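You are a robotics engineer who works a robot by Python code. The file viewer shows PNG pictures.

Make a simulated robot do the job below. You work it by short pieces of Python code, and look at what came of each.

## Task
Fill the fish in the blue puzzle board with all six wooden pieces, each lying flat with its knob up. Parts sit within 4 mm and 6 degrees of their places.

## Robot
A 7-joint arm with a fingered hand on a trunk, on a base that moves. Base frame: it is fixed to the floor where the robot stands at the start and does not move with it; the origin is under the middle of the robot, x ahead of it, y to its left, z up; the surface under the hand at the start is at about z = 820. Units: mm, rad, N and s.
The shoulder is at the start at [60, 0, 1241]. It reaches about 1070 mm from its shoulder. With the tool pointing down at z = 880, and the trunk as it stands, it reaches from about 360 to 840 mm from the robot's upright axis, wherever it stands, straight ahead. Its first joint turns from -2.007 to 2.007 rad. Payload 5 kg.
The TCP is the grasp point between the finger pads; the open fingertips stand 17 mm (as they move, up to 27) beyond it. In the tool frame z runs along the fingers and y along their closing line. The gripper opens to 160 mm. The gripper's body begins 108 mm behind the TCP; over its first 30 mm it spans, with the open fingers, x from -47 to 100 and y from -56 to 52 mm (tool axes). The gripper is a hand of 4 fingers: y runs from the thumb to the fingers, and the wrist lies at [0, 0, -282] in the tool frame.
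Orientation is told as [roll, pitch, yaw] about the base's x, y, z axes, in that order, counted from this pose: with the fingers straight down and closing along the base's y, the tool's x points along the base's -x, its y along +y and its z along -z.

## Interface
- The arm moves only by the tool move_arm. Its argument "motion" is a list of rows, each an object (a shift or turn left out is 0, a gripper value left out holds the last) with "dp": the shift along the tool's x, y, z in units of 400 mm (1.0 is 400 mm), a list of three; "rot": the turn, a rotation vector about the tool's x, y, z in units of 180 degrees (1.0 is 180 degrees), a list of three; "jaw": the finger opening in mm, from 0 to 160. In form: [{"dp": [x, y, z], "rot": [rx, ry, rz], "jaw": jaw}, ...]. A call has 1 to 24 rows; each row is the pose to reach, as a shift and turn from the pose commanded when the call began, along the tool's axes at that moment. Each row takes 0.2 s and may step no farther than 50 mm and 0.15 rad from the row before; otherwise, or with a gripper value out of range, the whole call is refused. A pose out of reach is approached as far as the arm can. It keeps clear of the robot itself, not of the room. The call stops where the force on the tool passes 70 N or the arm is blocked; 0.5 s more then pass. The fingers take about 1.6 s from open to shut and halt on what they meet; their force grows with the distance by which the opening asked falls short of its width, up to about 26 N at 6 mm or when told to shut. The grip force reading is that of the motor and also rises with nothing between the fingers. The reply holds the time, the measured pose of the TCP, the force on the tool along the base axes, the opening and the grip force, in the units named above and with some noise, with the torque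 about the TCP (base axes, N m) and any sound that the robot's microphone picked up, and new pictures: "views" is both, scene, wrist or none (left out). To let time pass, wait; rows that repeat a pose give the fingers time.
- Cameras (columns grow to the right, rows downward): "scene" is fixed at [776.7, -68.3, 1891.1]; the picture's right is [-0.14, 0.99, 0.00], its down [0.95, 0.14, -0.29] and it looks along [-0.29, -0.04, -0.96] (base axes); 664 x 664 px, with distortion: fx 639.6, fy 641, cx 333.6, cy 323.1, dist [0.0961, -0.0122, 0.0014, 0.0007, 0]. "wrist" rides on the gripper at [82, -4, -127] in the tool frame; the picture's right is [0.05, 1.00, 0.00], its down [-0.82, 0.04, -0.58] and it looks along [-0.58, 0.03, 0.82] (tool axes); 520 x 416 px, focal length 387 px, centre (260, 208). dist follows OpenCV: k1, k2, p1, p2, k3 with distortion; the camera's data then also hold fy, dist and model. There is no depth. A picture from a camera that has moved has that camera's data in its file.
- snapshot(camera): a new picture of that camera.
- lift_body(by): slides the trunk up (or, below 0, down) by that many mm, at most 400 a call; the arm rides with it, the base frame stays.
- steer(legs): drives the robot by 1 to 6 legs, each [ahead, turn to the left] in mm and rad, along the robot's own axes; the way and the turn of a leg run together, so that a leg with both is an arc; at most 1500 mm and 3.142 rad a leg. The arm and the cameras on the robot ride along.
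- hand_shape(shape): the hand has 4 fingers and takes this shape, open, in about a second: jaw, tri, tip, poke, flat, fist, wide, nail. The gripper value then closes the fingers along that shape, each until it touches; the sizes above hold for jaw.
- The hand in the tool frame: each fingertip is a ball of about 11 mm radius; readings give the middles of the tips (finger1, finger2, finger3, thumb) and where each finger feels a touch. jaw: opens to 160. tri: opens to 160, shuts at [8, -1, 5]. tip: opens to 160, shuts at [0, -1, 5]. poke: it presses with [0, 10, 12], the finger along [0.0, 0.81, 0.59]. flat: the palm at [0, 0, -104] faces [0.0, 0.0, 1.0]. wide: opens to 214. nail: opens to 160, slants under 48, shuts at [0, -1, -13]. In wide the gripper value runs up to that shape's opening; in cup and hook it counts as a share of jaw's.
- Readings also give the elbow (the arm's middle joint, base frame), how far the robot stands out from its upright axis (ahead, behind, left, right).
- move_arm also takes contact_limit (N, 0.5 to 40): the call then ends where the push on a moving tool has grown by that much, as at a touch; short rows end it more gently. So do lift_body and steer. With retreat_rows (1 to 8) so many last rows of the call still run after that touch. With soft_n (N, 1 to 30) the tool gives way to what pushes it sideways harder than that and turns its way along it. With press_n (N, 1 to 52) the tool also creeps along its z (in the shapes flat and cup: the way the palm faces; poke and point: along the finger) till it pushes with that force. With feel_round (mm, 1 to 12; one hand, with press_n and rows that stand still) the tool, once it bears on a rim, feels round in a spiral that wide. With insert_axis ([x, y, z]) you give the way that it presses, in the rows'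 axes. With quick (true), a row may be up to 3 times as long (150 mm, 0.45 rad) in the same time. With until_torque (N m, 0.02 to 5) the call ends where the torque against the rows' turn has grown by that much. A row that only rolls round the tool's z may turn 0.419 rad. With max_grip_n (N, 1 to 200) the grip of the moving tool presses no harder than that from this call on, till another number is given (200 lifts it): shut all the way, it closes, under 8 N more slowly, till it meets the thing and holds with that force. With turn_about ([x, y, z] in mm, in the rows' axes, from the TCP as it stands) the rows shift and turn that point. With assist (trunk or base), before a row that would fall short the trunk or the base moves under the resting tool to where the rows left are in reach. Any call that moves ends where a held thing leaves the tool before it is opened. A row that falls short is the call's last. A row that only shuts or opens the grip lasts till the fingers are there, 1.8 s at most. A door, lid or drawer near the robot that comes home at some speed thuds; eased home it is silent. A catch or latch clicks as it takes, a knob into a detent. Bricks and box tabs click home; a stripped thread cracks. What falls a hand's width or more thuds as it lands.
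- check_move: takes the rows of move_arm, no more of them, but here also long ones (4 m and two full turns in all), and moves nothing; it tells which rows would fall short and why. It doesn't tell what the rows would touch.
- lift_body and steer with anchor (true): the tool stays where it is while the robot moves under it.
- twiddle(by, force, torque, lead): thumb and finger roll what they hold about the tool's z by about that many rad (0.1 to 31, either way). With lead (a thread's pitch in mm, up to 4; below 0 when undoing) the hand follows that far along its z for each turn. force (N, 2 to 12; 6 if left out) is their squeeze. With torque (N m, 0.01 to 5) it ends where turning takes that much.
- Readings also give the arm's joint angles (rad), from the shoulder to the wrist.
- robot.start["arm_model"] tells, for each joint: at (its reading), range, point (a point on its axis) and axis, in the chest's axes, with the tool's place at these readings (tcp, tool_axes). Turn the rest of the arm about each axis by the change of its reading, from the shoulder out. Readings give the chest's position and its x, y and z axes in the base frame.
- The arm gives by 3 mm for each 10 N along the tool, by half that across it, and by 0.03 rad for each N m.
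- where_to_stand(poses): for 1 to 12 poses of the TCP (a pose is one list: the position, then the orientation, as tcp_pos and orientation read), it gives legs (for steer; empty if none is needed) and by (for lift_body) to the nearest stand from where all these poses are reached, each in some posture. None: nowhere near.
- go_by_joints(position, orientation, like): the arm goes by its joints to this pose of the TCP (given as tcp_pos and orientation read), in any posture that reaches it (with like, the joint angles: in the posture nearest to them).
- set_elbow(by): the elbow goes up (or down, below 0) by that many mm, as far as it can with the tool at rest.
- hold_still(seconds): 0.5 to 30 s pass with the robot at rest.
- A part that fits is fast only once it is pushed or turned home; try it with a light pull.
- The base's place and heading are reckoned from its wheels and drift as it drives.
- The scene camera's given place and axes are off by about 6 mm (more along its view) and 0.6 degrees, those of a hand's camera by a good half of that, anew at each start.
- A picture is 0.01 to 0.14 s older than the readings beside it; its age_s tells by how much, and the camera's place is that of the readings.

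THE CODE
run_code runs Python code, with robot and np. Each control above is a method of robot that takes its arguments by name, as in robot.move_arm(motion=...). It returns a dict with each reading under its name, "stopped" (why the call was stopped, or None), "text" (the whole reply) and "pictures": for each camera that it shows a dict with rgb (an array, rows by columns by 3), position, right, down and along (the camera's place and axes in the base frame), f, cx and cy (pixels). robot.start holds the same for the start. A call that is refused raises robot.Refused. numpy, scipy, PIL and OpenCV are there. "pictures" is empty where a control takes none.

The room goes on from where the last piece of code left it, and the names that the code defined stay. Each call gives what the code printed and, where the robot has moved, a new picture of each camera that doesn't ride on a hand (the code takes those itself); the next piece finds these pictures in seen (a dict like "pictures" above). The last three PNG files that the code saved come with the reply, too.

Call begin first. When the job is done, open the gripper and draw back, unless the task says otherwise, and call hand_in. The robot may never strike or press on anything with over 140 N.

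Request:
begin()

```text
The code runs in /workdir/runs/start0.
t: 0.0
tcp_pos: [514.6, -278.8, 1046.6]
orientation: [0.002, -0.002, 0.0]
ft_force: [-0.1, -0.5, -0.1]
ft_torque: [0.02, -0.01, 0.02]
finger_gap: 160.0
grip_force: 0.1
shape: jaw
fingertips: [[29.8, 90.1, 6.9], [0.3, 90.0, 7.0], [-31.1, 89.3, 6.8], [-0.9, -92.3, 4.4]]
joint angles: [0.597, 0.499, 0.058, 1.826, -0.29, 0.955, -2.346]
elbow: [242.1, -121.6, 1560.0]
trunk travel left (down, up): [-850.0, 140.0]
robot x, y, heading: [0.2, 0.8, 0.0]
stands out: [582.0, 302.0, 345.0, 387.0]
chest position: [0.4, -0.7, 1247.7]
chest axes: [[1.0, 0.0, 0.0], [0.0, 1.0, 0.0], [0.0, 0.0, 1.0]]
at 0 s; pictures: scene
```

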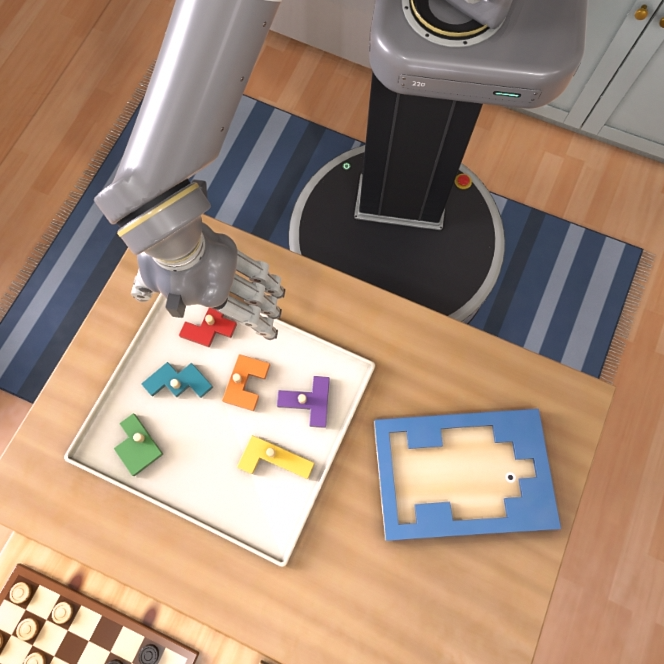

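```python
from PIL import Image
import cv2
print(robot.start.keys())
print(robot.start['arm_model'])
for k,v in robot.start['pictures'].items():
    print(k,{a:b for a,b in v.items() if a!='rgb'})
im=robot.start['pictures']['scene']['rgb']
Image.fromarray(im[280:580,50:390]).resize((1360,1200),Image.BICUBIC).save('a.png')
Image.fromarray(im[390:560,360:580]).resize((1320,1020),Image.BICUBIC).save('b.png')
r=robot.snapshot(camera='wrist')
print(r['text'])
w=r['pictures']['wrist']
print({a:b for a,b in w.items() if a!='rgb'})
Image.fromarray(w['rgb']).resize((1040,832),Image.BICUBIC).save('c.png')
```

```text
dict_keys(['stopped', 'text', 't', 'tcp_pos', 'orientation', 'ft_force', 'ft_torque', 'finger_gap', 'grip_force', 'shape', 'fingertips', 'joint angles', 'elbow', 'trunk travel left (down, up)', 'robot x, y, heading', 'stands out', 'chest position', 'chest axes', 'pictures', 'arm_model'])
{'at': [0.5969, 0.49882, 0.05812, 1.82492, -0.28955, 0.95504, -2.34502], 'range': [[-1.95477, 1.95477], [-0.31416, 2.70526], [-2.56563, 2.56563], [0.03491, 2.56563], [-2.86234, 2.86234], [-2.86234, 2.86234], [-3.00197, 3.00197]], 'point': [[59.9, 0.0, -105.9], [59.9, 0.0, -5.9], [105.9, -31.2, 96.0], [243.0, -121.6, 314.9], [345.4, -181.9, 257.9], [514.8, -278.9, 75.3], [514.9, -278.9, 5.3]], 'axis': [[0.0, 0.0, -1.0], [0.5621, 0.8271, 0.0], [0.3956, -0.2689, 0.8782], [0.519, 0.8543, 0.0278], [0.6339, -0.3629, -0.683], [0.606, 0.6195, -0.499], [0.001, 0.0009, -1.0]], 'slides': [False, False, False, False, False, False, False], 'tcp': [515.1, -278.7, -206.4], 'tool_axes': [[-1.0, 0.0001, -0.001], [0.0001, 1.0, 0.0009], [0.001, 0.0009, -1.0]]}
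scene {'position': array([ 776.7,  -68.3, 1891.1]), 'right': array([-0.1413,  0.99  ,  0.    ]), 'down': array([ 0.9467,  0.1351, -0.2925]), 'along': array([-0.2896, -0.0413, -0.9563]), 'f': 639.6, 'cx': 333.6, 'cy': 323.1, 'fy': 641.0, 'dist': array([ 0.0961, -0.0122,  0.0014,  0.0007,  0.    ]), 'model': 'radial', 'age_s': 0.035}
wrist {'position': array([ 433.6, -282.6, 1173.3]), 'right': array([-0.0526,  0.9986,  0.0018]), 'down': array([0.8152, 0.042 , 0.5776]), 'along': array([ 0.5767,  0.0319, -0.8162]), 'f': 386.6, 'cx': 260.0, 'cy': 208.0, 'age_s': 0.039}
taken
{'position': array([ 433.6, -282.6, 1173.3]), 'right': array([-0.0526,  0.9986,  0.0018]), 'down': array([0.8152, 0.042 , 0.5776]), 'along': array([ 0.5767,  0.0319, -0.8162]), 'f': 386.6, 'cx': 260.0, 'cy': 208.0, 'age_s': 0.039}
at 0 s; pictures: a.png, b.png, c.png
```

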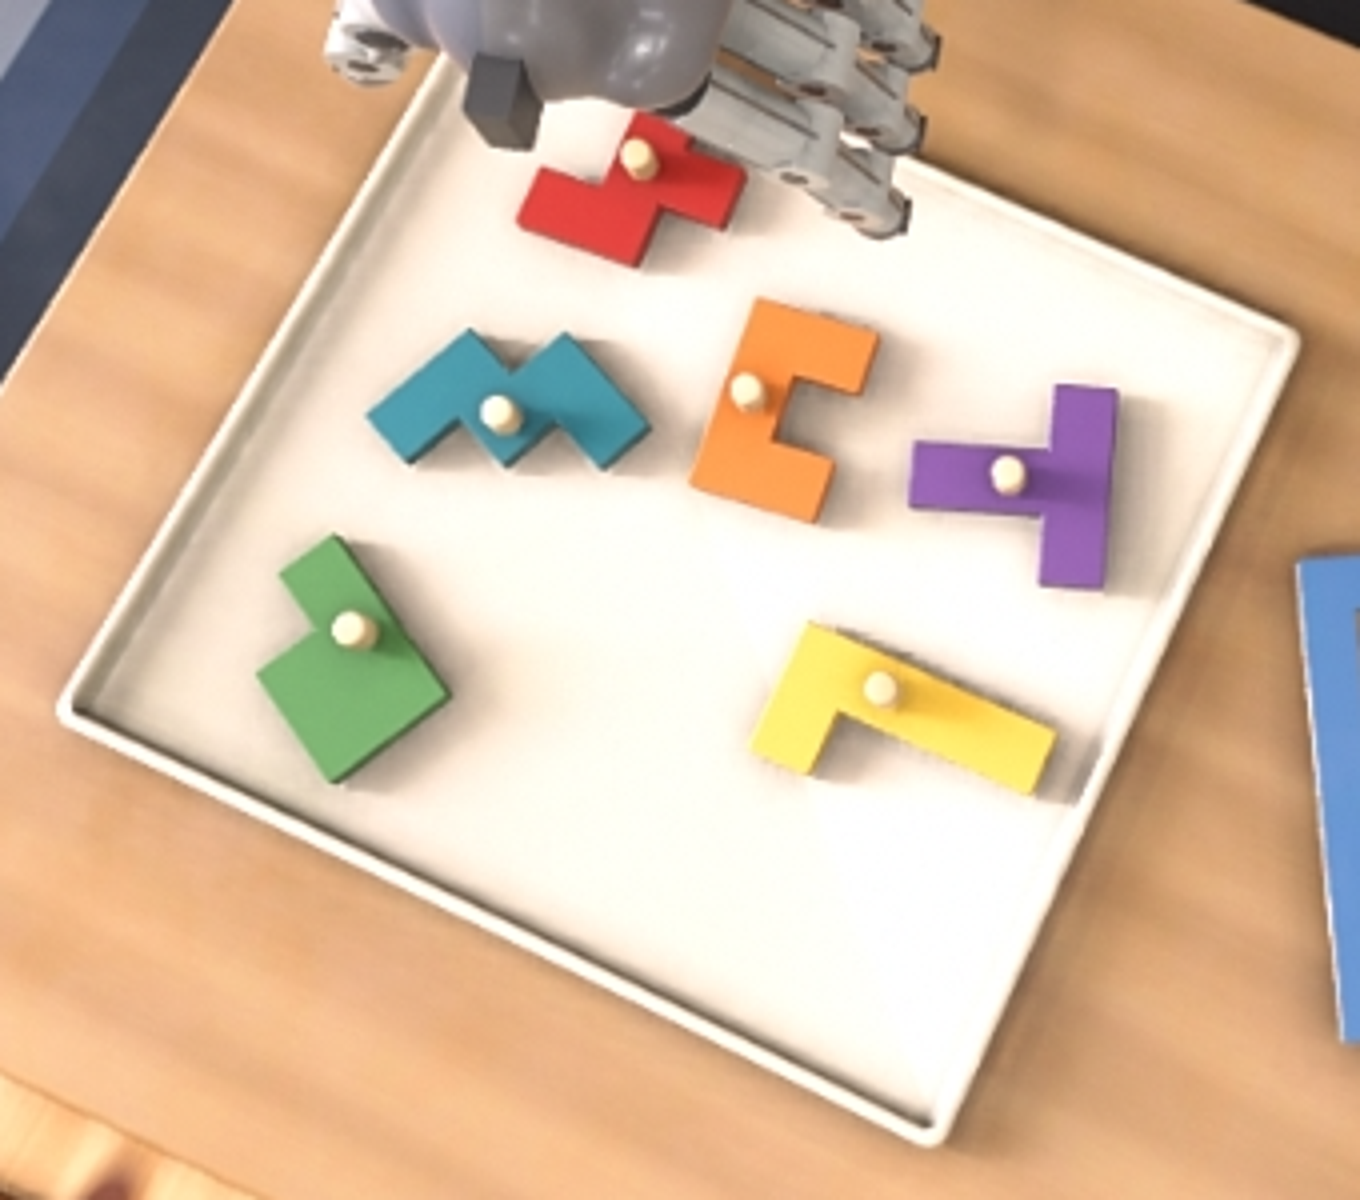

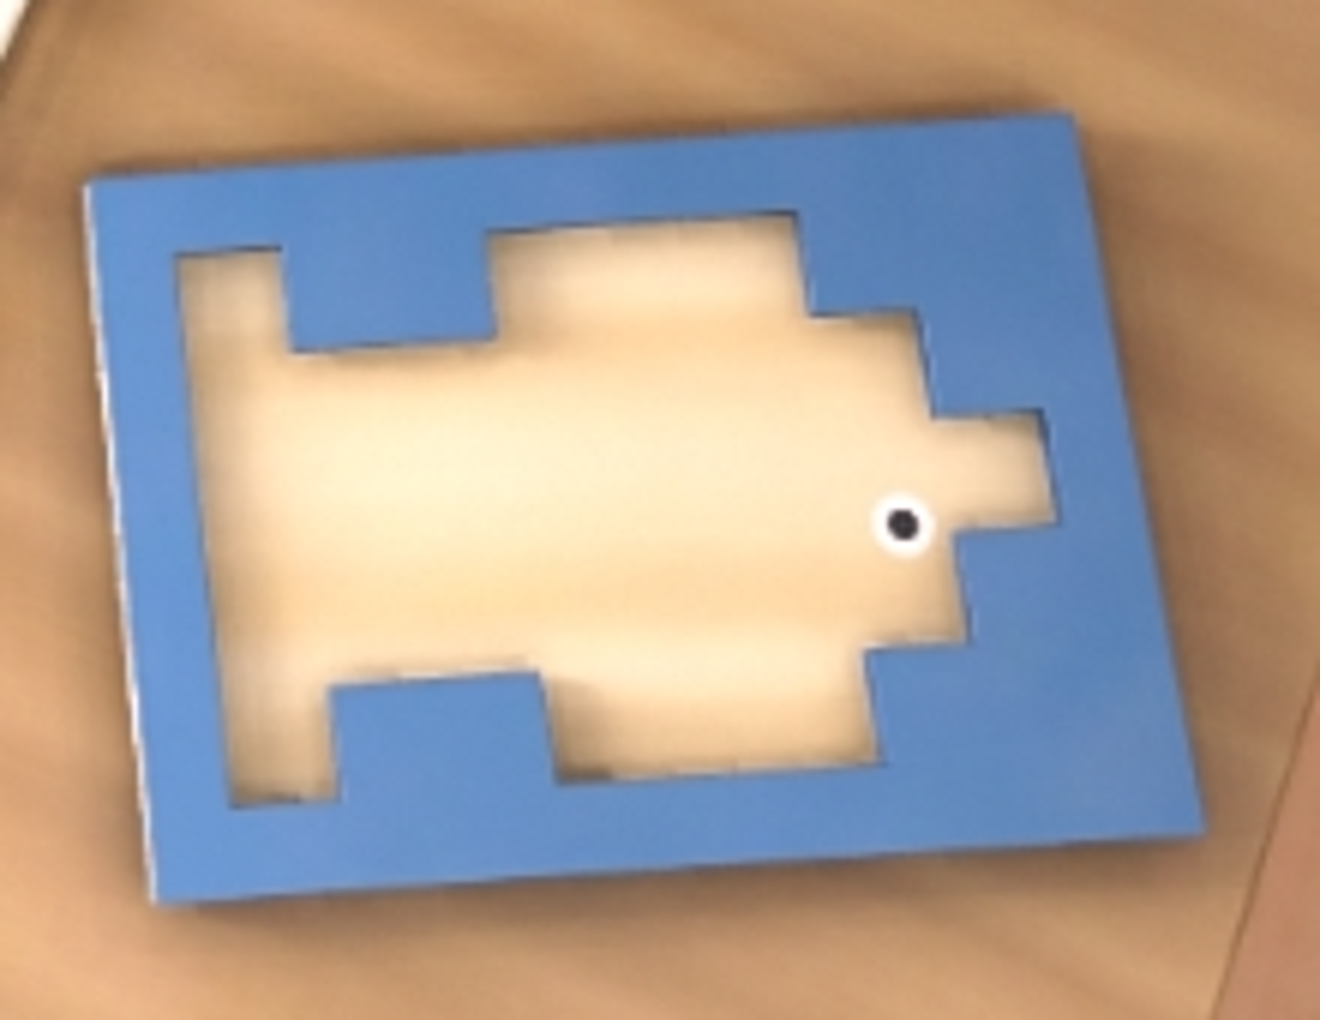

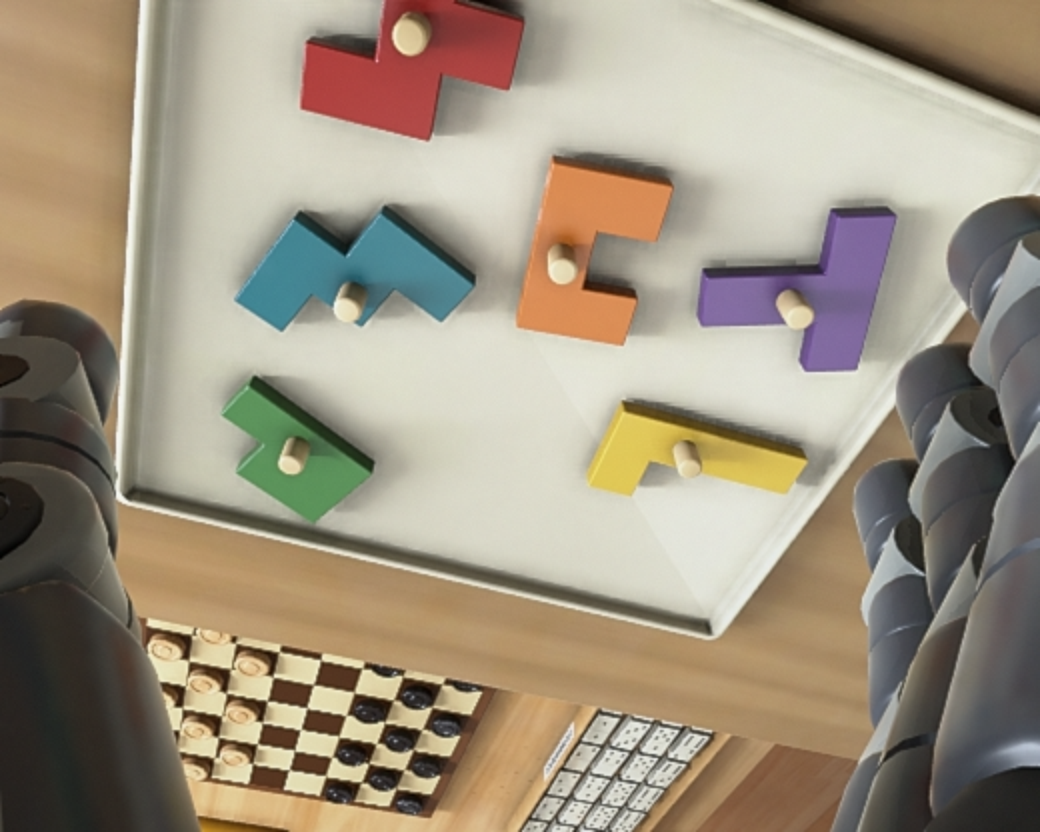

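```python
import time
from scipy.spatial.transform import Rotation as Ro
from scipy.optimize import least_squares
np.set_printoptions(precision=2,suppress=True,linewidth=160)
R0=np.diag([-1.,1,-1])
def Rof(o): return Ro.from_euler('xyz',o).as_matrix()@R0
def oriof(R): return Ro.from_matrix(R@R0).as_euler('xyz')
def camR(c): return np.array([c['right'],c['down'],c['along']])
def Kof(c): return np.array([[c['f'],0,c['cx']],[0,c.get('fy',c['f']),c['cy']],[0,0,1.]])
def rays(c,uv):
    uv=np.array(uv,float).reshape(-1,1,2)
    n=cv2.undistortPoints(uv,Kof(c),np.array(c.get('dist',np.zeros(5)),float)).reshape(-1,2)
    d=np.c_[n,np.ones(len(n))]@camR(c)
    return d/np.linalg.norm(d,axis=1)[:,None]
def onz(c,uv,z):
    d=rays(c,uv); p=np.array(c['position'])
    return p+d*((z-p[2])/d[:,2])[:,None]
def proj(c,P):
    P=np.array(P,float).reshape(-1,3)
    q=(P-c['position'])@camR(c).T
    x=q[:,0]/q[:,2]; y=q[:,1]/q[:,2]
    k1,k2,p1,p2,k3=c.get('dist',np.zeros(5))
    r2=x*x+y*y; s=1+k1*r2+k2*r2*r2+k3*r2**3
    xd=x*s+2*p1*x*y+p2*(r2+2*x*x); yd=y*s+p1*(r2+2*y*y)+2*p2*x*y
    return np.c_[c['f']*xd+c['cx'],c.get('fy',c['f'])*yd+c['cy']]
def tri(obs):
    A=np.zeros((3,3));b=np.zeros(3)
    for c,uv in obs:
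        d=rays(c,[uv])[0];M=np.eye(3)-np.outer(d,d);A+=M;b+=M@c['position']
    return np.linalg.solve(A,b)
sc0=robot.start['pictures']['scene']; w0=w
def A(u,v): return ((u+.5)/4-.5+50,(v+.5)/4-.5+280)
def B(u,v): return ((u+.5)/6-.5+360,(v+.5)/6-.5+390)
def C(u,v): return ((u+.5)/2-.5,(v+.5)/2-.5)
for n,a,c in [('red',(638,155),(411,35)),('teal',(500,413),(347,307)),('orange',(745,390),(562,270)),('purple',(1008,473),(798,315)),('green',(352,630),(291,462)),('yellow',(880,690),(689,466)),
   ('yc',(1033,795),(787,492)),('oc',(815,522),(624,344)),('tray',(935,1140),(712,636))]:
    print(n,tri([(sc0,A(*a)),(w0,C(*c))]))
bp=[(177,255),(283,246),(292,353),(497,340),(488,233),(797,212),(810,317),(918,310),(932,417),(1043,409),(1057,522),(953,531),(969,640),(865,648),(882,763),(558,784),(540,670),(329,685),(340,800),(231,808)]
print(onz(sc0,[B(*p) for p in bp],835))
print(onz(sc0,[B(*p) for p in [(90,183),(1072,113),(1207,832),(157,905)]],835))
```

```text
red [ 485.61 -320.57  860.14]
teal [ 600.83 -354.18  856.37]
orange [ 577.43 -257.47  857.29]
purple [ 595.59 -145.87  854.34]
green [ 694.1  -391.77  855.57]
yellow [ 687.75 -181.38  854.21]
yc [ 717.83 -116.    836.66]
oc [ 623.97 -221.92  838.79]
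tray [ 847.91 -133.43  834.67]
[[628.08   2.13 835.  ]
 [621.5   30.4  835.  ]
 [649.52  35.76 835.  ]
 [637.99  89.98 835.  ]
 [609.88  85.12 835.  ]
 [591.86 167.25 835.  ]
 [619.41 172.4  835.  ]
 [613.21 200.73 835.  ]
 [640.78 205.78 835.  ]
 [634.22 234.54 835.  ]
 [662.84 239.26 835.  ]
 [669.33 212.6  835.  ]
 [696.24 217.9  835.  ]
 [702.41 191.41 835.  ]
 [730.18 197.16 835.  ]
 [748.14 115.03 835.  ]
 [720.79 108.22 835.  ]
 [732.76  54.   835.  ]
 [760.5   59.58 835.  ]
 [766.62  31.81 835.  ]]
[[612.16 -23.65 835.  ]
 [553.85 238.96 835.  ]
 [733.92 279.34 835.  ]
 [792.67  15.44 835.  ]]
at 0 s; pictures: none, as the robot has not moved
```

```python
shapes={'red':['.X.','.KX','XX.'],'teal':['X..','XK.','.XX'],'orange':['XX','K.','XX'],'purple':['..X','XKX','..X'],'green':['.X','XK','XX'],'yellow':['XKXX','X...']}
board=['X..XXX..','XXXXXXX.','XXXXXXXX','XXXXXXX.','X..XXX..']
# coordinates (row, col): row ~ base x, col ~ base y -> right-handed with z up
def cells(s): return [(r,c) for r,l in enumerate(s) for c,ch in enumerate(l) if ch!='.']
def rel(s):
    k=[(r,c) for r,l in enumerate(s) for c,ch in enumerate(l) if ch=='K'][0]
    return [(r-k[0],c-k[1]) for r,c in cells(s)]
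def rot(cs,k):
    for _ in range(k%4): cs=[(-c,r) for r,c in cs]
    return cs
BC=set(cells(board)); sols=[]
def solve(free,left,cur):
    if not left: sols.append(dict(cur)); return
    t=min(free)
    for n in left:
        for k in range(4):
            cs=rot(rel(shapes[n]),k)
            m=min(cs); o=(t[0]-m[0],t[1]-m[1])
            pl={(r+o[0],c+o[1]) for r,c in cs}
            if pl<=free: solve(free-pl,[x for x in left if x!=n],cur+[(n,(k,o,pl))])
solve(BC,list(shapes),[])
for s in sols:
    g=[['.']*8 for _ in range(5)]
    for n,(k,o,pl) in s.items():
        for r,c in pl: g[r][c]=n[0]
        g[o[0]][o[1]]=n[0].upper()
    print('\n'.join(' '.join(l) for l in g)); print({n:(v[0],v[1]) for n,v in s.items()}); print()
```

```text
t . . g G g . .
t T y y g g r .
p t t Y o o R r
p P p y O r r .
p . . y o o . .
{'teal': (0, (1, 1)), 'green': (1, (0, 4)), 'yellow': (3, (2, 3)), 'red': (0, (2, 6)), 'purple': (2, (3, 1)), 'orange': (0, (3, 4))}
at 0 s; pictures: none, as the robot has not moved
```

```python
SOL=sols[0]
S={'last':robot.start}
def upd(r):
    if 'tcp_pos' in r: S['last']=r
    return r
def pose(r=None):
    r=r or S['last']; return np.array(r['tcp_pos'],float),Rof(r['orientation'])
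def Ryaw(y,pitch=0.):
    # tool down, yaw y; pitch about the tool's y (closing line)
    return Ro.from_euler('z',y).as_matrix()@Ro.from_euler('y',pitch).as_matrix()@R0
def rows_to(p,R,p0=None,Ra=None,step=40,astep=0.13,jaw=None,nmin=1):
    if p0 is None: p0,Ra=pose()
    dp=Ra.T@(np.array(p,float)-p0); rv=Ro.from_matrix(Ra.T@R).as_rotvec()
    n=max(nmin,int(np.ceil(np.linalg.norm(dp)/step)),int(np.ceil(np.linalg.norm(rv)/astep)))
    rows=[]
    for i in range(1,n+1):
        d={'dp':list(map(float,dp*i/n/400)),'rot':list(map(float,rv*i/n/np.pi))}
        if jaw is not None: d['jaw']=float(jaw)
        rows.append(d)
    return rows
def brief(r):
    print('t',r.get('t'),'p',r.get('tcp_pos'),'o',r.get('orientation'),'F',r.get('ft_force'),'gap',r.get('finger_gap'),'gf',r.get('grip_force'),'stop',r.get('stopped'))
def go(p,R,jaw=None,step=40,astep=0.13,show=True,**kw):
    rows=rows_to(p,R,step=step,astep=astep,jaw=jaw)
    while len(rows)>24:
        r=upd(robot.move_arm(motion=rows[:20],**kw))
        if r['stopped']: brief(r); return r
        rows=rows_to(p,R,step=step,astep=astep,jaw=jaw)
    r=upd(robot.move_arm(motion=rows,**kw))
    if show: brief(r)
    return r
SH=[]
def shot(tag='',n=1):
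    r=upd(robot.hold_still(seconds=0.5))
    c=robot.snapshot(camera='wrist')['pictures']['wrist']
    if n>1:
        acc=[c['rgb'].astype(float)]+[robot.snapshot(camera='wrist')['pictures']['wrist']['rgb'].astype(float) for _ in range(n-1)]
        c=dict(c); c['rgb']=np.clip(np.mean(acc,0)+.5,0,255).astype(np.uint8)
    c=dict(c); c['tcp']=np.array(r['tcp_pos']); c['R']=Rof(r['orientation']); c['tag']=tag; c['q']=r['joint angles']; c['tips']=r.get('fingertips')
    SH.append(c); return c
def save(c,name,s=2):
    im=c['rgb'] if isinstance(c,dict) else c
    Image.fromarray(im).resize((int(im.shape[1]*s),int(im.shape[0]*s)),Image.BICUBIC).save(name)
r=upd(robot.hand_shape(shape='tip')); print(r['text'])
r=upd(robot.move_arm(motion=[{'jaw':40}])); print(r['text'])
c=shot('start'); save(c,'a.png')
print({a:b for a,b in c.items() if a!='rgb'})
print(c['R'].T@(c['position']-c['tcp']), camR(c)@c['R'])
```

```text
t: 0.9
tcp_pos: [516.3, -278.1, 1051.2]
orientation: [0.002, -0.002, 0.0]
ft_force: [0.4, -0.2, -0.1]
ft_torque: [-0.02, -0.02, 0.0]
finger_gap: 160.0
grip_force: 0.1
shape: tip
fingertips: [[29.9, 121.7, -12.1], [0.2, 89.8, 6.3], [-30.4, 121.8, -11.9], [-0.3, -93.0, 3.5]]
joint angles: [0.597, 0.492, 0.058, 1.822, -0.291, 0.967, -2.349]
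elbow: [242.4, -118.1, 1562.0]
trunk travel left (down, up): [-850.0, 140.0]
robot x, y, heading: [0.2, 0.8, 0.0]
stands out: [582.0, 302.0, 345.0, 387.0]
chest position: [0.4, -0.7, 1247.7]
chest axes: [[1.0, 0.0, -0.0001], [0.0, 1.0, 0.0001], [0.0001, -0.0001, 1.0]]
t: 4.7
tcp_pos: [514.8, -279.5, 1045.0]
orientation: [0.002, 0.0, 0.0]
ft_force: [0.4, -0.4, -1.1]
mean force: [-0.12, 0.01, -0.07]
ft_torque: [-0.02, 0.0, -0.04]
finger_gap: 39.5
grip_force: 0.0
shape: tip
fingertips: [[29.9, 121.7, -12.1], [-0.2, 29.6, 5.7], [-30.4, 121.8, -11.9], [-0.4, -32.1, 3.7]]
joint angles: [0.597, 0.501, 0.058, 1.824, -0.29, 0.955, -2.344]
elbow: [242.6, -122.7, 1560.2]
joints allow a turn about the tool's z of: [6.283, -1.047]
trunk travel left (down, up): [-850.0, 140.0]
robot x, y, heading: [0.2, 0.8, 0.0]
stands out: [582.0, 302.0, 345.0, 363.0]
chest position: [0.3, -0.6, 1247.7]
chest axes: [[1.0, 0.0, 0.0], [0.0, 1.0, 0.0], [0.0, 0.0, 1.0]]
{'position': array([ 433.1, -283.8, 1172.3]), 'right': array([-0.05,  1.  ,  0.  ]), 'down': array([0.82, 0.04, 0.58]), 'along': array([ 0.58,  0.03, -0.82]), 'f': 386.6, 'cx': 260.0, 'cy': 208.0, 'age_s': 0.03, 'tcp': array([ 514.9, -279.6, 1045.1]), 'R': array([[-1.,  0.,  0.],
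       [ 0.,  1.,  0.],
       [ 0.,  0., -1.]]), 'tag': 'start', 'q': [0.597, 0.501, 0.058, 1.826, -0.29, 0.953, -2.344], 'tips': [[30.1, 124.5, -15.2], [-0.2, 29.6, 5.7], [-30.0, 123.7, -14.6], [-0.4, -32.1, 3.7]]}
[  81.8    -3.95 -127.21] [[ 0.05  1.    0.  ]
 [-0.82  0.04 -0.58]
 [-0.58  0.03  0.82]]
at 5 s; pictures: scene, a.png
```

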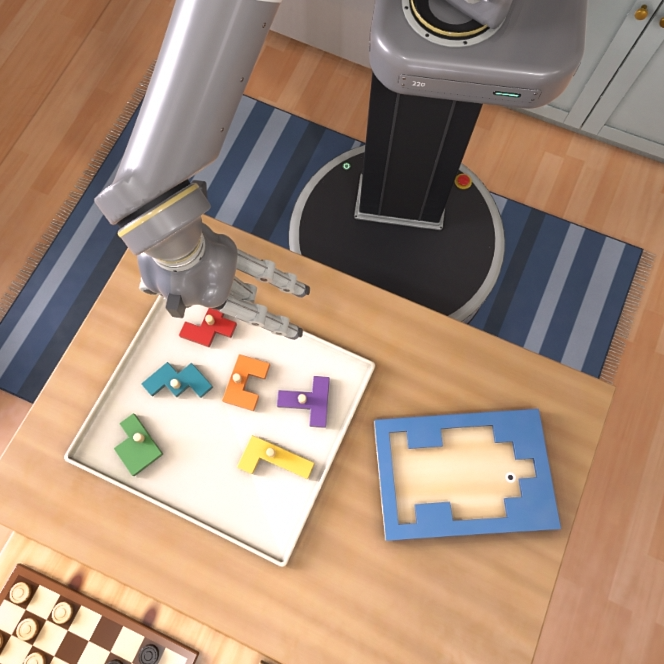

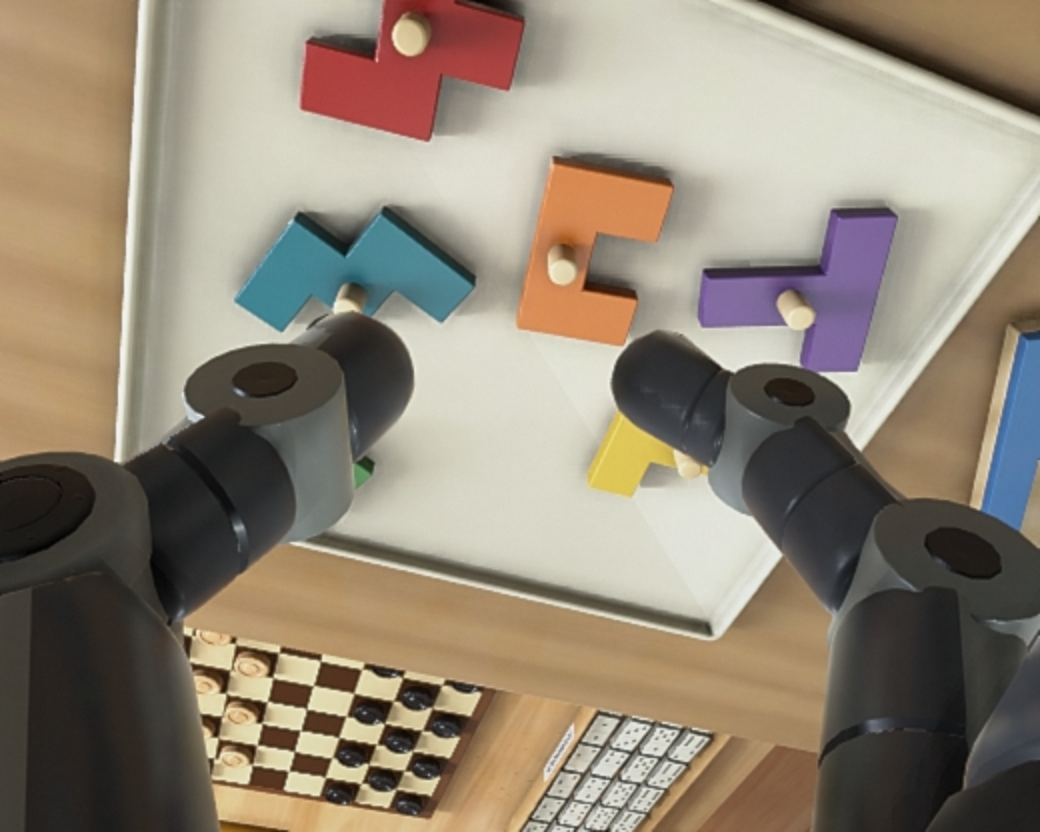

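```python
def view(T,yaw,d,z,tag,pitch=0.):
    p=np.array([T[0]-d*np.cos(yaw),T[1]-d*np.sin(yaw),z])
    r=go(p,Ryaw(yaw,pitch),jaw=160)
    c=shot(tag,n=3); print('   want',p,'got',c['tcp'],oriof(c['R'])*1000,c['q'])
    return c
def sheet(cs,name,cols=2):
    ims=[c['rgb'] if isinstance(c,dict) else c for c in cs]
    while len(ims)%cols: ims.append(np.zeros_like(ims[0]))
    Image.fromarray(np.vstack([np.hstack(ims[i:i+cols]) for i in range(0,len(ims),cols)])).save(name)
upd(robot.move_arm(motion=[{'jaw':160}]))
T=(600,-270)
cs=[view(T,0,110,1000,'tray'),view(T,-0.8,100,1000,'tray'),view(T,-1.57,100,1000,'tray'),view(T,-2.4,90,1000,'tray')]
sheet(cs,'a.png')
```

```text
t 7.5 p [488.0, -268.0, 1000.1] o [0.0, -0.002, 0.0] F [0.9, 0.0, -0.3] gap 159.9 gf 0.0 stop None
   want [ 490. -270. 1000.] got [ 488.2 -268.1 1000.4] [2. 0. 0.] [0.607, 0.522, 0.061, 1.939, -0.251, 0.792, -2.297]
t 9.8 p [533.1, -199.8, 999.4] o [-0.005, -0.002, -0.802] F [-0.5, -0.3, 0.1] gap 159.9 gf 0.1 stop None
   want [ 530.33 -198.26 1000.  ] got [ 533.1 -199.6  999.4] [  -3.   -2. -795.] [0.304, 0.539, -0.113, 1.918, -0.122, 0.801, -1.449]
t 11.9 p [601.2, -170.6, 1001.4] o [-0.004, -0.002, -1.577] F [0.1, -0.5, 0.5] gap 159.9 gf 0.0 stop None
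   want [ 599.92 -170.   1000.  ] got [ 601.  -170.6 1001.7] [   -2.     0. -1575.] [0.086, 0.658, -0.286, 1.721, -0.003, 0.93, -0.73]
t 14.2 p [666.1, -208.0, 999.9] o [0.003, -0.002, -2.401] F [-0.2, 0.3, -0.3] gap 159.9 gf 0.1 stop None
   want [ 666.37 -209.21 1000.  ] got [ 666. -208. 1000.] [    7.     1. -2395.] [0.012, 0.852, -0.49, 1.431, 0.138, 1.129, -0.096]
at 15 s; pictures: scene, a.png
```

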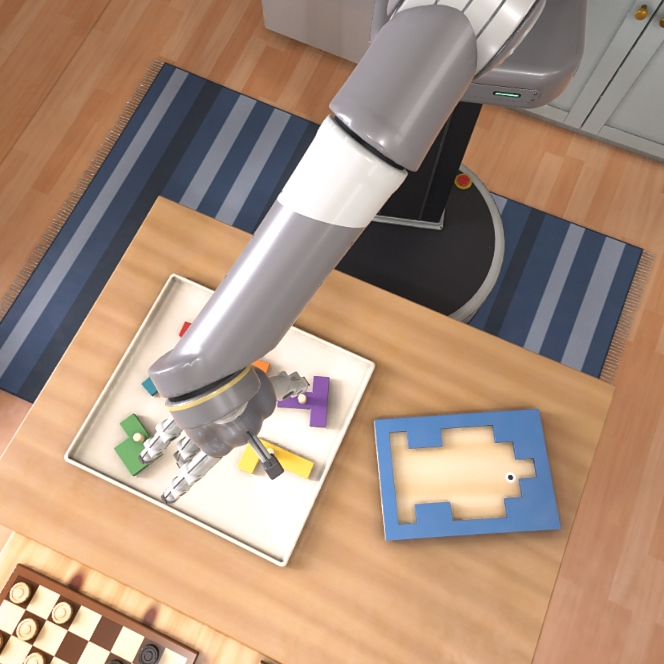

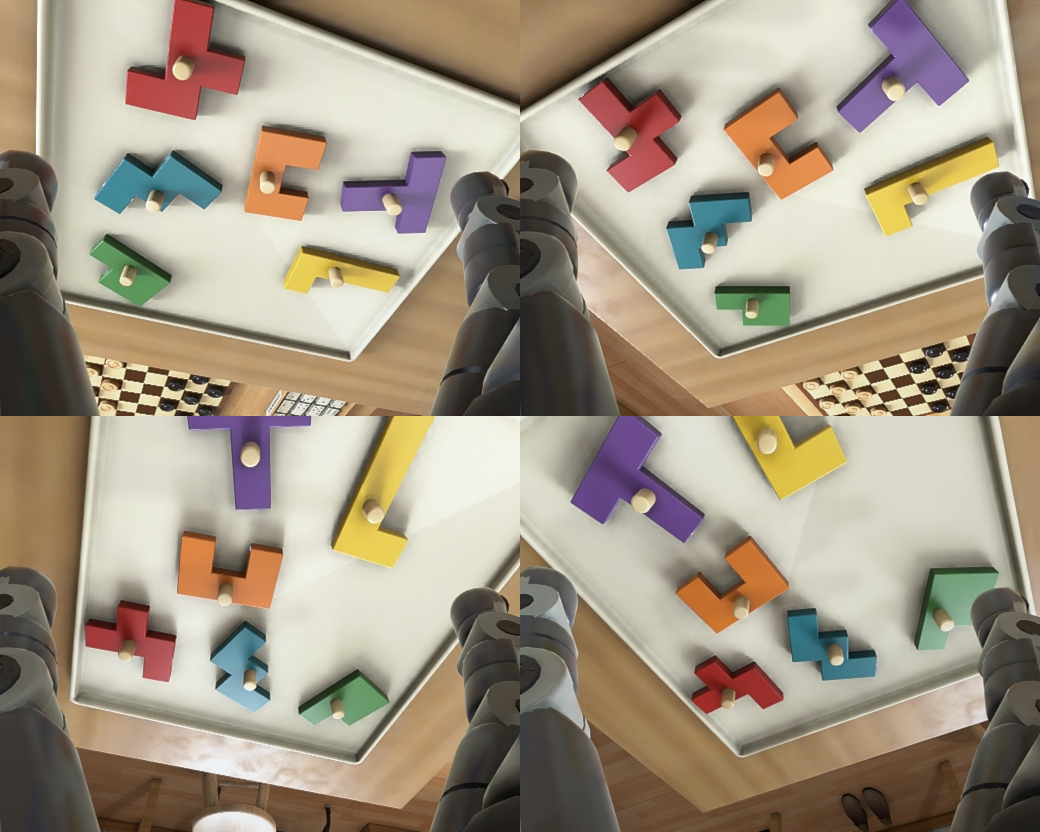

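```python
cs=[view(T,-3.14,70,1000,'tray'),view(T,-3.9,70,1000,'tray')]
TB=(675,125)
cs+=[view(TB,-3.14,40,980,'board'),view(TB,-2.2,60,980,'board'),view(TB,-1.3,70,980,'board'),view(TB,-0.5,70,970,'board'),view(TB,0.22,60,960,'board'),view(TB,1.0,70,970,'board')]
sheet(cs[:4],'a.png');sheet(cs[4:],'b.png')
for i in range(6):
    r=robot.snapshot(camera='wrist'); c=r['pictures']['wrist']; print(c['position'],c['along']*1000,c['right']*1000,list(r.keys()))
for i in range(6):
    r=upd(robot.hold_still(seconds=0.5)); brief(r)
```

```text
t 16.2 p [668.8, -273.4, 999.1] o [-0.008, -0.002, 3.136] F [-0.3, -0.3, 0.5] gap 159.9 gf 0.0 stop None
   want [ 670.   -269.89 1000.  ] got [ 668.6 -272.9  999.1] [  -7.   -2. 3138.] [0.042, 0.969, -0.654, 1.299, 0.26, 1.271, 0.447]
t 18.3 p [650.1, -314.0, 1001.1] o [-0.001, 0.004, 2.38] F [-0.7, 0.3, 0.9] gap 159.9 gf 0.2 stop None
   want [ 650.82 -318.14 1000.  ] got [ 650.  -314.4 1000.8] [  -1.    4. 2382.] [0.012, 1.047, -0.855, 1.295, 0.419, 1.351, 1.018]
t 21.8 p [716.6, 122.1, 979.7] o [0.001, -0.002, -3.139] F [1.0, -0.1, -0.5] gap 159.9 gf 0.0 stop None
   want [715.   125.06 980.  ] got [716.7 122.  979.2] [   -1.    -1. -3139.] [-0.574, 1.009, -0.677, 1.302, 0.314, 1.241, 1.03]
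t 24.3 p [708.3, 173.5, 980.3] o [0.006, -0.001, -2.198] F [-0.5, 0.1, 0.6] gap 159.9 gf 0.1 stop None
   want [710.31 173.51 980.  ] got [707.  173.9 979.3] [    6.    -1. -2200.] [-0.543, 0.953, -0.473, 1.29, 0.129, 1.176, 0.309]
t 26.6 p [657.3, 194.9, 981.6] o [0.002, 0.004, -1.296] F [-0.5, -0.4, 0.5] gap 159.9 gf 0.0 stop None
   want [656.28 192.45 980.  ] got [657.6 195.  981.6] [   -1.     3. -1300.] [-0.476, 0.812, -0.241, 1.484, -0.04, 1.025, -0.389]
t 28.8 p [614.5, 157.8, 969.7] o [0.005, -0.001, -0.49] F [0.6, 0.4, -0.4] gap 159.9 gf 0.0 stop None
   want [613.57 158.56 970.  ] got [614.6 158.  969.4] [   2.    1. -498.] [-0.321, 0.71, -0.061, 1.693, -0.164, 0.862, -1.07]
t 31.0 p [616.2, 111.3, 961.2] o [-0.001, 0.008, 0.224] F [0.1, 0.4, 0.7] gap 159.9 gf 0.1 stop None
   want [616.45 111.91 960.  ] got [616.1 111.5 961.2] [ -2.   7. 221.] [-0.112, 0.714, 0.115, 1.723, -0.337, 0.838, -1.723]
t 33.2 p [636.8, 65.3, 970.0] o [0.002, -0.001, 0.996] F [-0.2, -0.4, -0.6] gap 159.9 gf 0.1 stop None
   want [637.18  66.1  970.  ] got [636.6  65.3 969.9] [   1.   -1. 1000.] [0.112, 0.74, 0.302, 1.677, -0.525, 0.895, -2.48]
[ 595.4   -6.1 1095.8] [ 288.3  502.7 -815. ] [-866.6  499.     1.3] ['stopped', 'text', 'taken', 'pictures']
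[ 595.4   -6.1 1095.8] [ 288.3  502.7 -815. ] [-866.6  499.     1.3] ['stopped', 'text', 'taken', 'pictures']
[ 595.4   -6.1 1095.8] [ 288.3  502.7 -815. ] [-866.6  499.     1.3] ['stopped', 'text', 'taken', 'pictures']
[ 595.4   -6.1 1095.8] [ 288.3  502.7 -815. ] [-866.6  499.     1.3] ['stopped', 'text', 'taken', 'pictures']
[ 595.4   -6.1 1095.8] [ 288.3  502.7 -815. ] [-866.6  499.     1.3] ['stopped', 'text', 'taken', 'pictures']
[ 595.4   -6.1 1095.8] [ 288.3  502.7 -815. ] [-866.6  499.     1.3] ['stopped', 'text', 'taken', 'pictures']
t 34.2 p [636.6, 65.2, 969.9] o [0.001, 0.0, 0.996] F [0.5, 0.2, 0.4] gap 159.9 gf 0.0 stop None
t 34.7 p [636.6, 65.2, 969.9] o [0.001, 0.0, 0.996] F [0.3, -0.2, -0.6] gap 159.9 gf 0.0 stop None
t 35.2 p [636.6, 65.3, 969.9] o [0.001, 0.0, 0.996] F [0.4, 0.0, 0.5] gap 159.9 gf 0.1 stop None
t 35.7 p [636.6, 65.3, 969.9] o [0.001, 0.0, 0.996] F [0.0, 0.3, -0.5] gap 159.9 gf 0.0 stop None
t 36.2 p [636.6, 65.2, 969.9] o [0.001, 0.0, 0.996] F [0.3, -0.6, -0.8] gap 159.9 gf 0.0 stop None
t 36.7 p [636.6, 65.2, 969.9] o [0.001, 0.0, 0.996] F [0.7, 0.2, 0.2] gap 159.9 gf 0.1 stop None
at 37 s; pictures: scene, a.png, b.png
```

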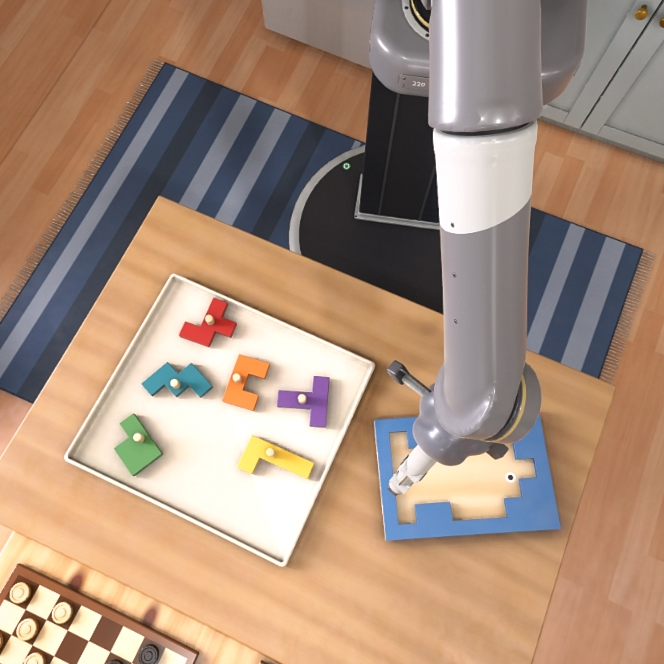

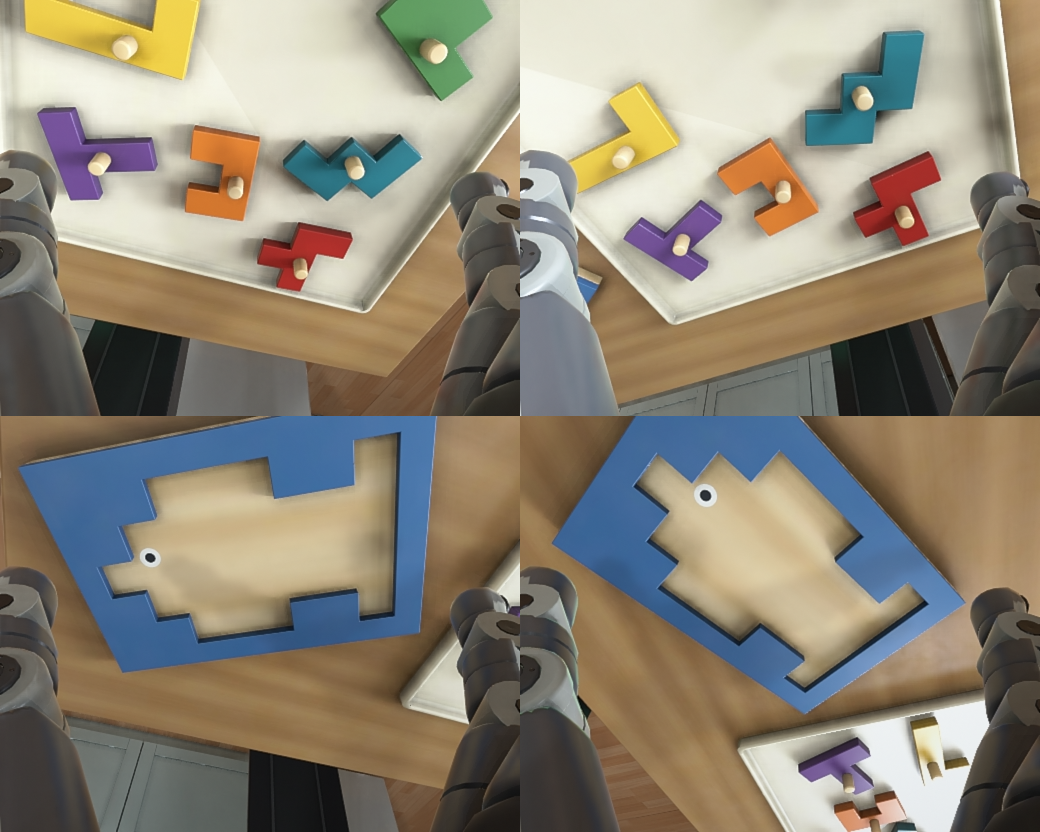

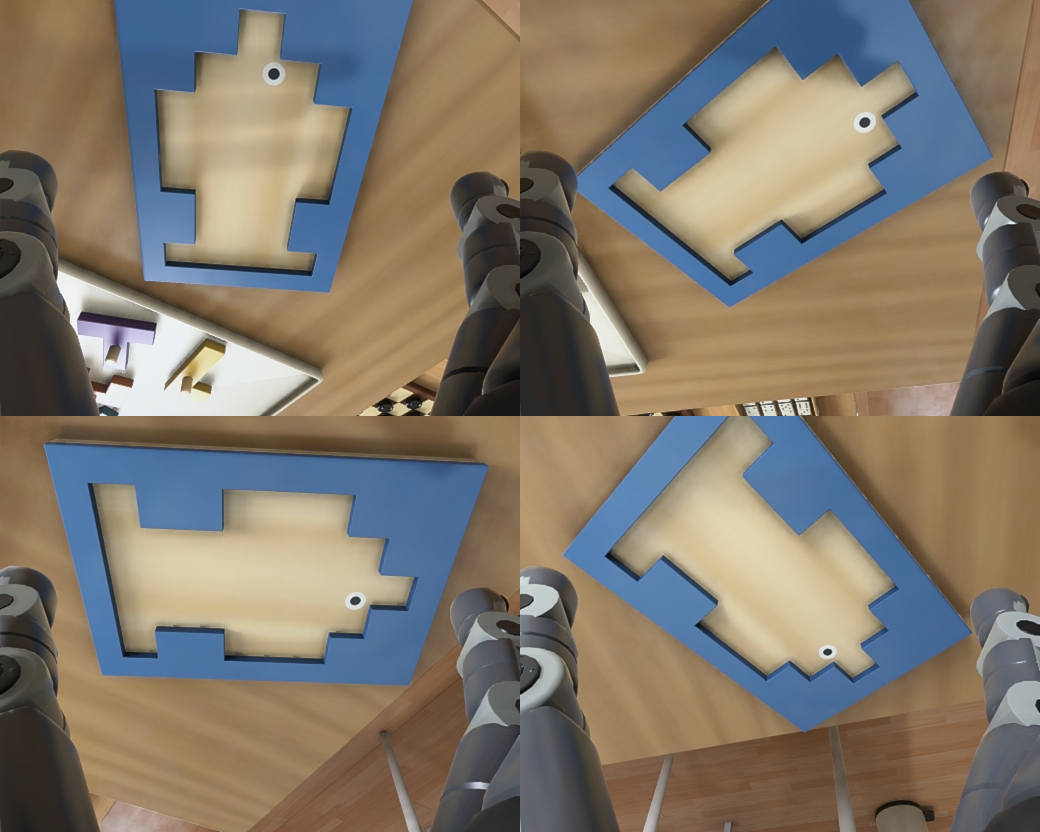

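```python
from scipy.ndimage import map_coordinates, gaussian_filter, gaussian_filter1d
def outline(cs):
    # ccw polygon (x=row,y=col) of unit cells centred on integer coords
    E={}
    cs=set(cs)
    for r,c in cs:
        if (r,c-1) not in cs: E[(r-.5,c-.5)]=(r+.5,c-.5)
        if (r+1,c) not in cs: E[(r+.5,c-.5)]=(r+.5,c+.5)
        if (r,c+1) not in cs: E[(r+.5,c+.5)]=(r-.5,c+.5)
        if (r-1,c) not in cs: E[(r-.5,c+.5)]=(r-.5,c-.5)
    s=min(E); P=[s]
    while E[P[-1]]!=s: P.append(E[P[-1]])
    P=np.array(P); keep=[i for i in range(len(P)) if abs(np.cross(np.r_[P[i]-P[i-1],0],np.r_[P[(i+1)%len(P)]-P[i],0])[2])>1e-6]
    P=P[keep]
    d=np.roll(P,-1,0)-P; d/=np.linalg.norm(d,axis=1)[:,None]
    N=np.c_[d[:,1],-d[:,0]]
    return P,N,N+np.roll(N,1,0)   # vertices, edge outward normals, vertex offsets
OUT={n:outline(rel(s)) for n,s in shapes.items()}
BO=np.array([2,3.5])
OUT['board']=outline([(r-2,c-3.5) for r,c in BC])
def R2(t): return np.array([[np.cos(t),-np.sin(t)],[np.sin(t),np.cos(t)]])
def poly(n,x,y,t,pitch,grow):
    P,N,V=OUT[n]; return (P*pitch+V*grow)@R2(t).T+[x,y]
def rect(c,x0,x1,y0,y1,z,s=2):
    X,Y=np.meshgrid(np.arange(x0,x1,1/s),np.arange(y0,y1,1/s),indexing='ij')
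    uv=proj(c,np.c_[X.ravel(),Y.ravel(),np.full(X.size,z)]).reshape(*X.shape,2).astype(np.float32)
    return cv2.remap(c['rgb'],uv[...,0],uv[...,1],cv2.INTER_CUBIC)
K0={'red':(485.6,-320.6),'teal':(600.8,-354.2),'orange':(577.4,-257.5),'purple':(595.6,-145.9),'green':(694.1,-391.8),'yellow':(687.7,-181.4)}
init={}
c=SH[1]
for n,(x,y) in K0.items():
    im=rect(c,x-90,x+90,y-90,y+90,838,1); hsv=cv2.cvtColor(im,cv2.COLOR_RGB2HSV)
    h={'red':177,'teal':97,'orange':11,'purple':134,'green':63,'yellow':25}[n]
    dh=np.abs((hsv[...,0].astype(int)-h+90)%180-90)
    m=((dh<7)&(hsv[...,1]>90)).astype(np.float32)
    best=None
    for t in np.arange(-np.pi,np.pi,0.02):
        tm=np.zeros((160,160),np.float32); cv2.fillPoly(tm,[np.round(poly(n,80,80,t,28,-.5)[:,::-1]*16).astype(np.int32)],1,shift=4)
        res=cv2.matchTemplate(m,tm,cv2.TM_CCORR); i=np.unravel_index(res.argmax(),res.shape)
        if best is None or res.max()>best[0]: best=(res.max(),x-10+i[0],y-10+i[1],t)
    init[n]=np.array(best[1:]); print(n,np.array(best))
init['board']=np.array([673.,125.,0.216])
def draw(c,polys,s=2):
    im=np.ascontiguousarray(cv2.resize(c['rgb'],None,fx=s,fy=s,interpolation=cv2.INTER_CUBIC))
    for P in polys:
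        q=(np.array(P)-c['position'])@c['along']
        if q.min()<20: continue
        uv=(proj(c,P)+.5)*s-.5
        cv2.polylines(im,[np.round(uv*16).astype(np.int32)],True,(255,0,255),1,cv2.LINE_AA,shift=4)
    return im
def P3(P,z): return np.c_[P,np.full(len(P),z)]
pl=[P3(poly(n,*v,28,0),838) for n,v in init.items()]
sheet([draw(SH[i],pl,1) for i in (1,3,5,7,9,11)],'a.png')
```

```text
red [3429.   485.6 -321.6   -0.2]
teal [3351.    600.8  -354.2    -2.24]
orange [3727.    574.4  -256.5    -0.16]
purple [ 629.    591.6  -149.9     0.08]
green [2638.   694.1 -391.8    0.8]
yellow [3830.    679.7  -181.4    -0.26]
at 37 s; pictures: a.png
```

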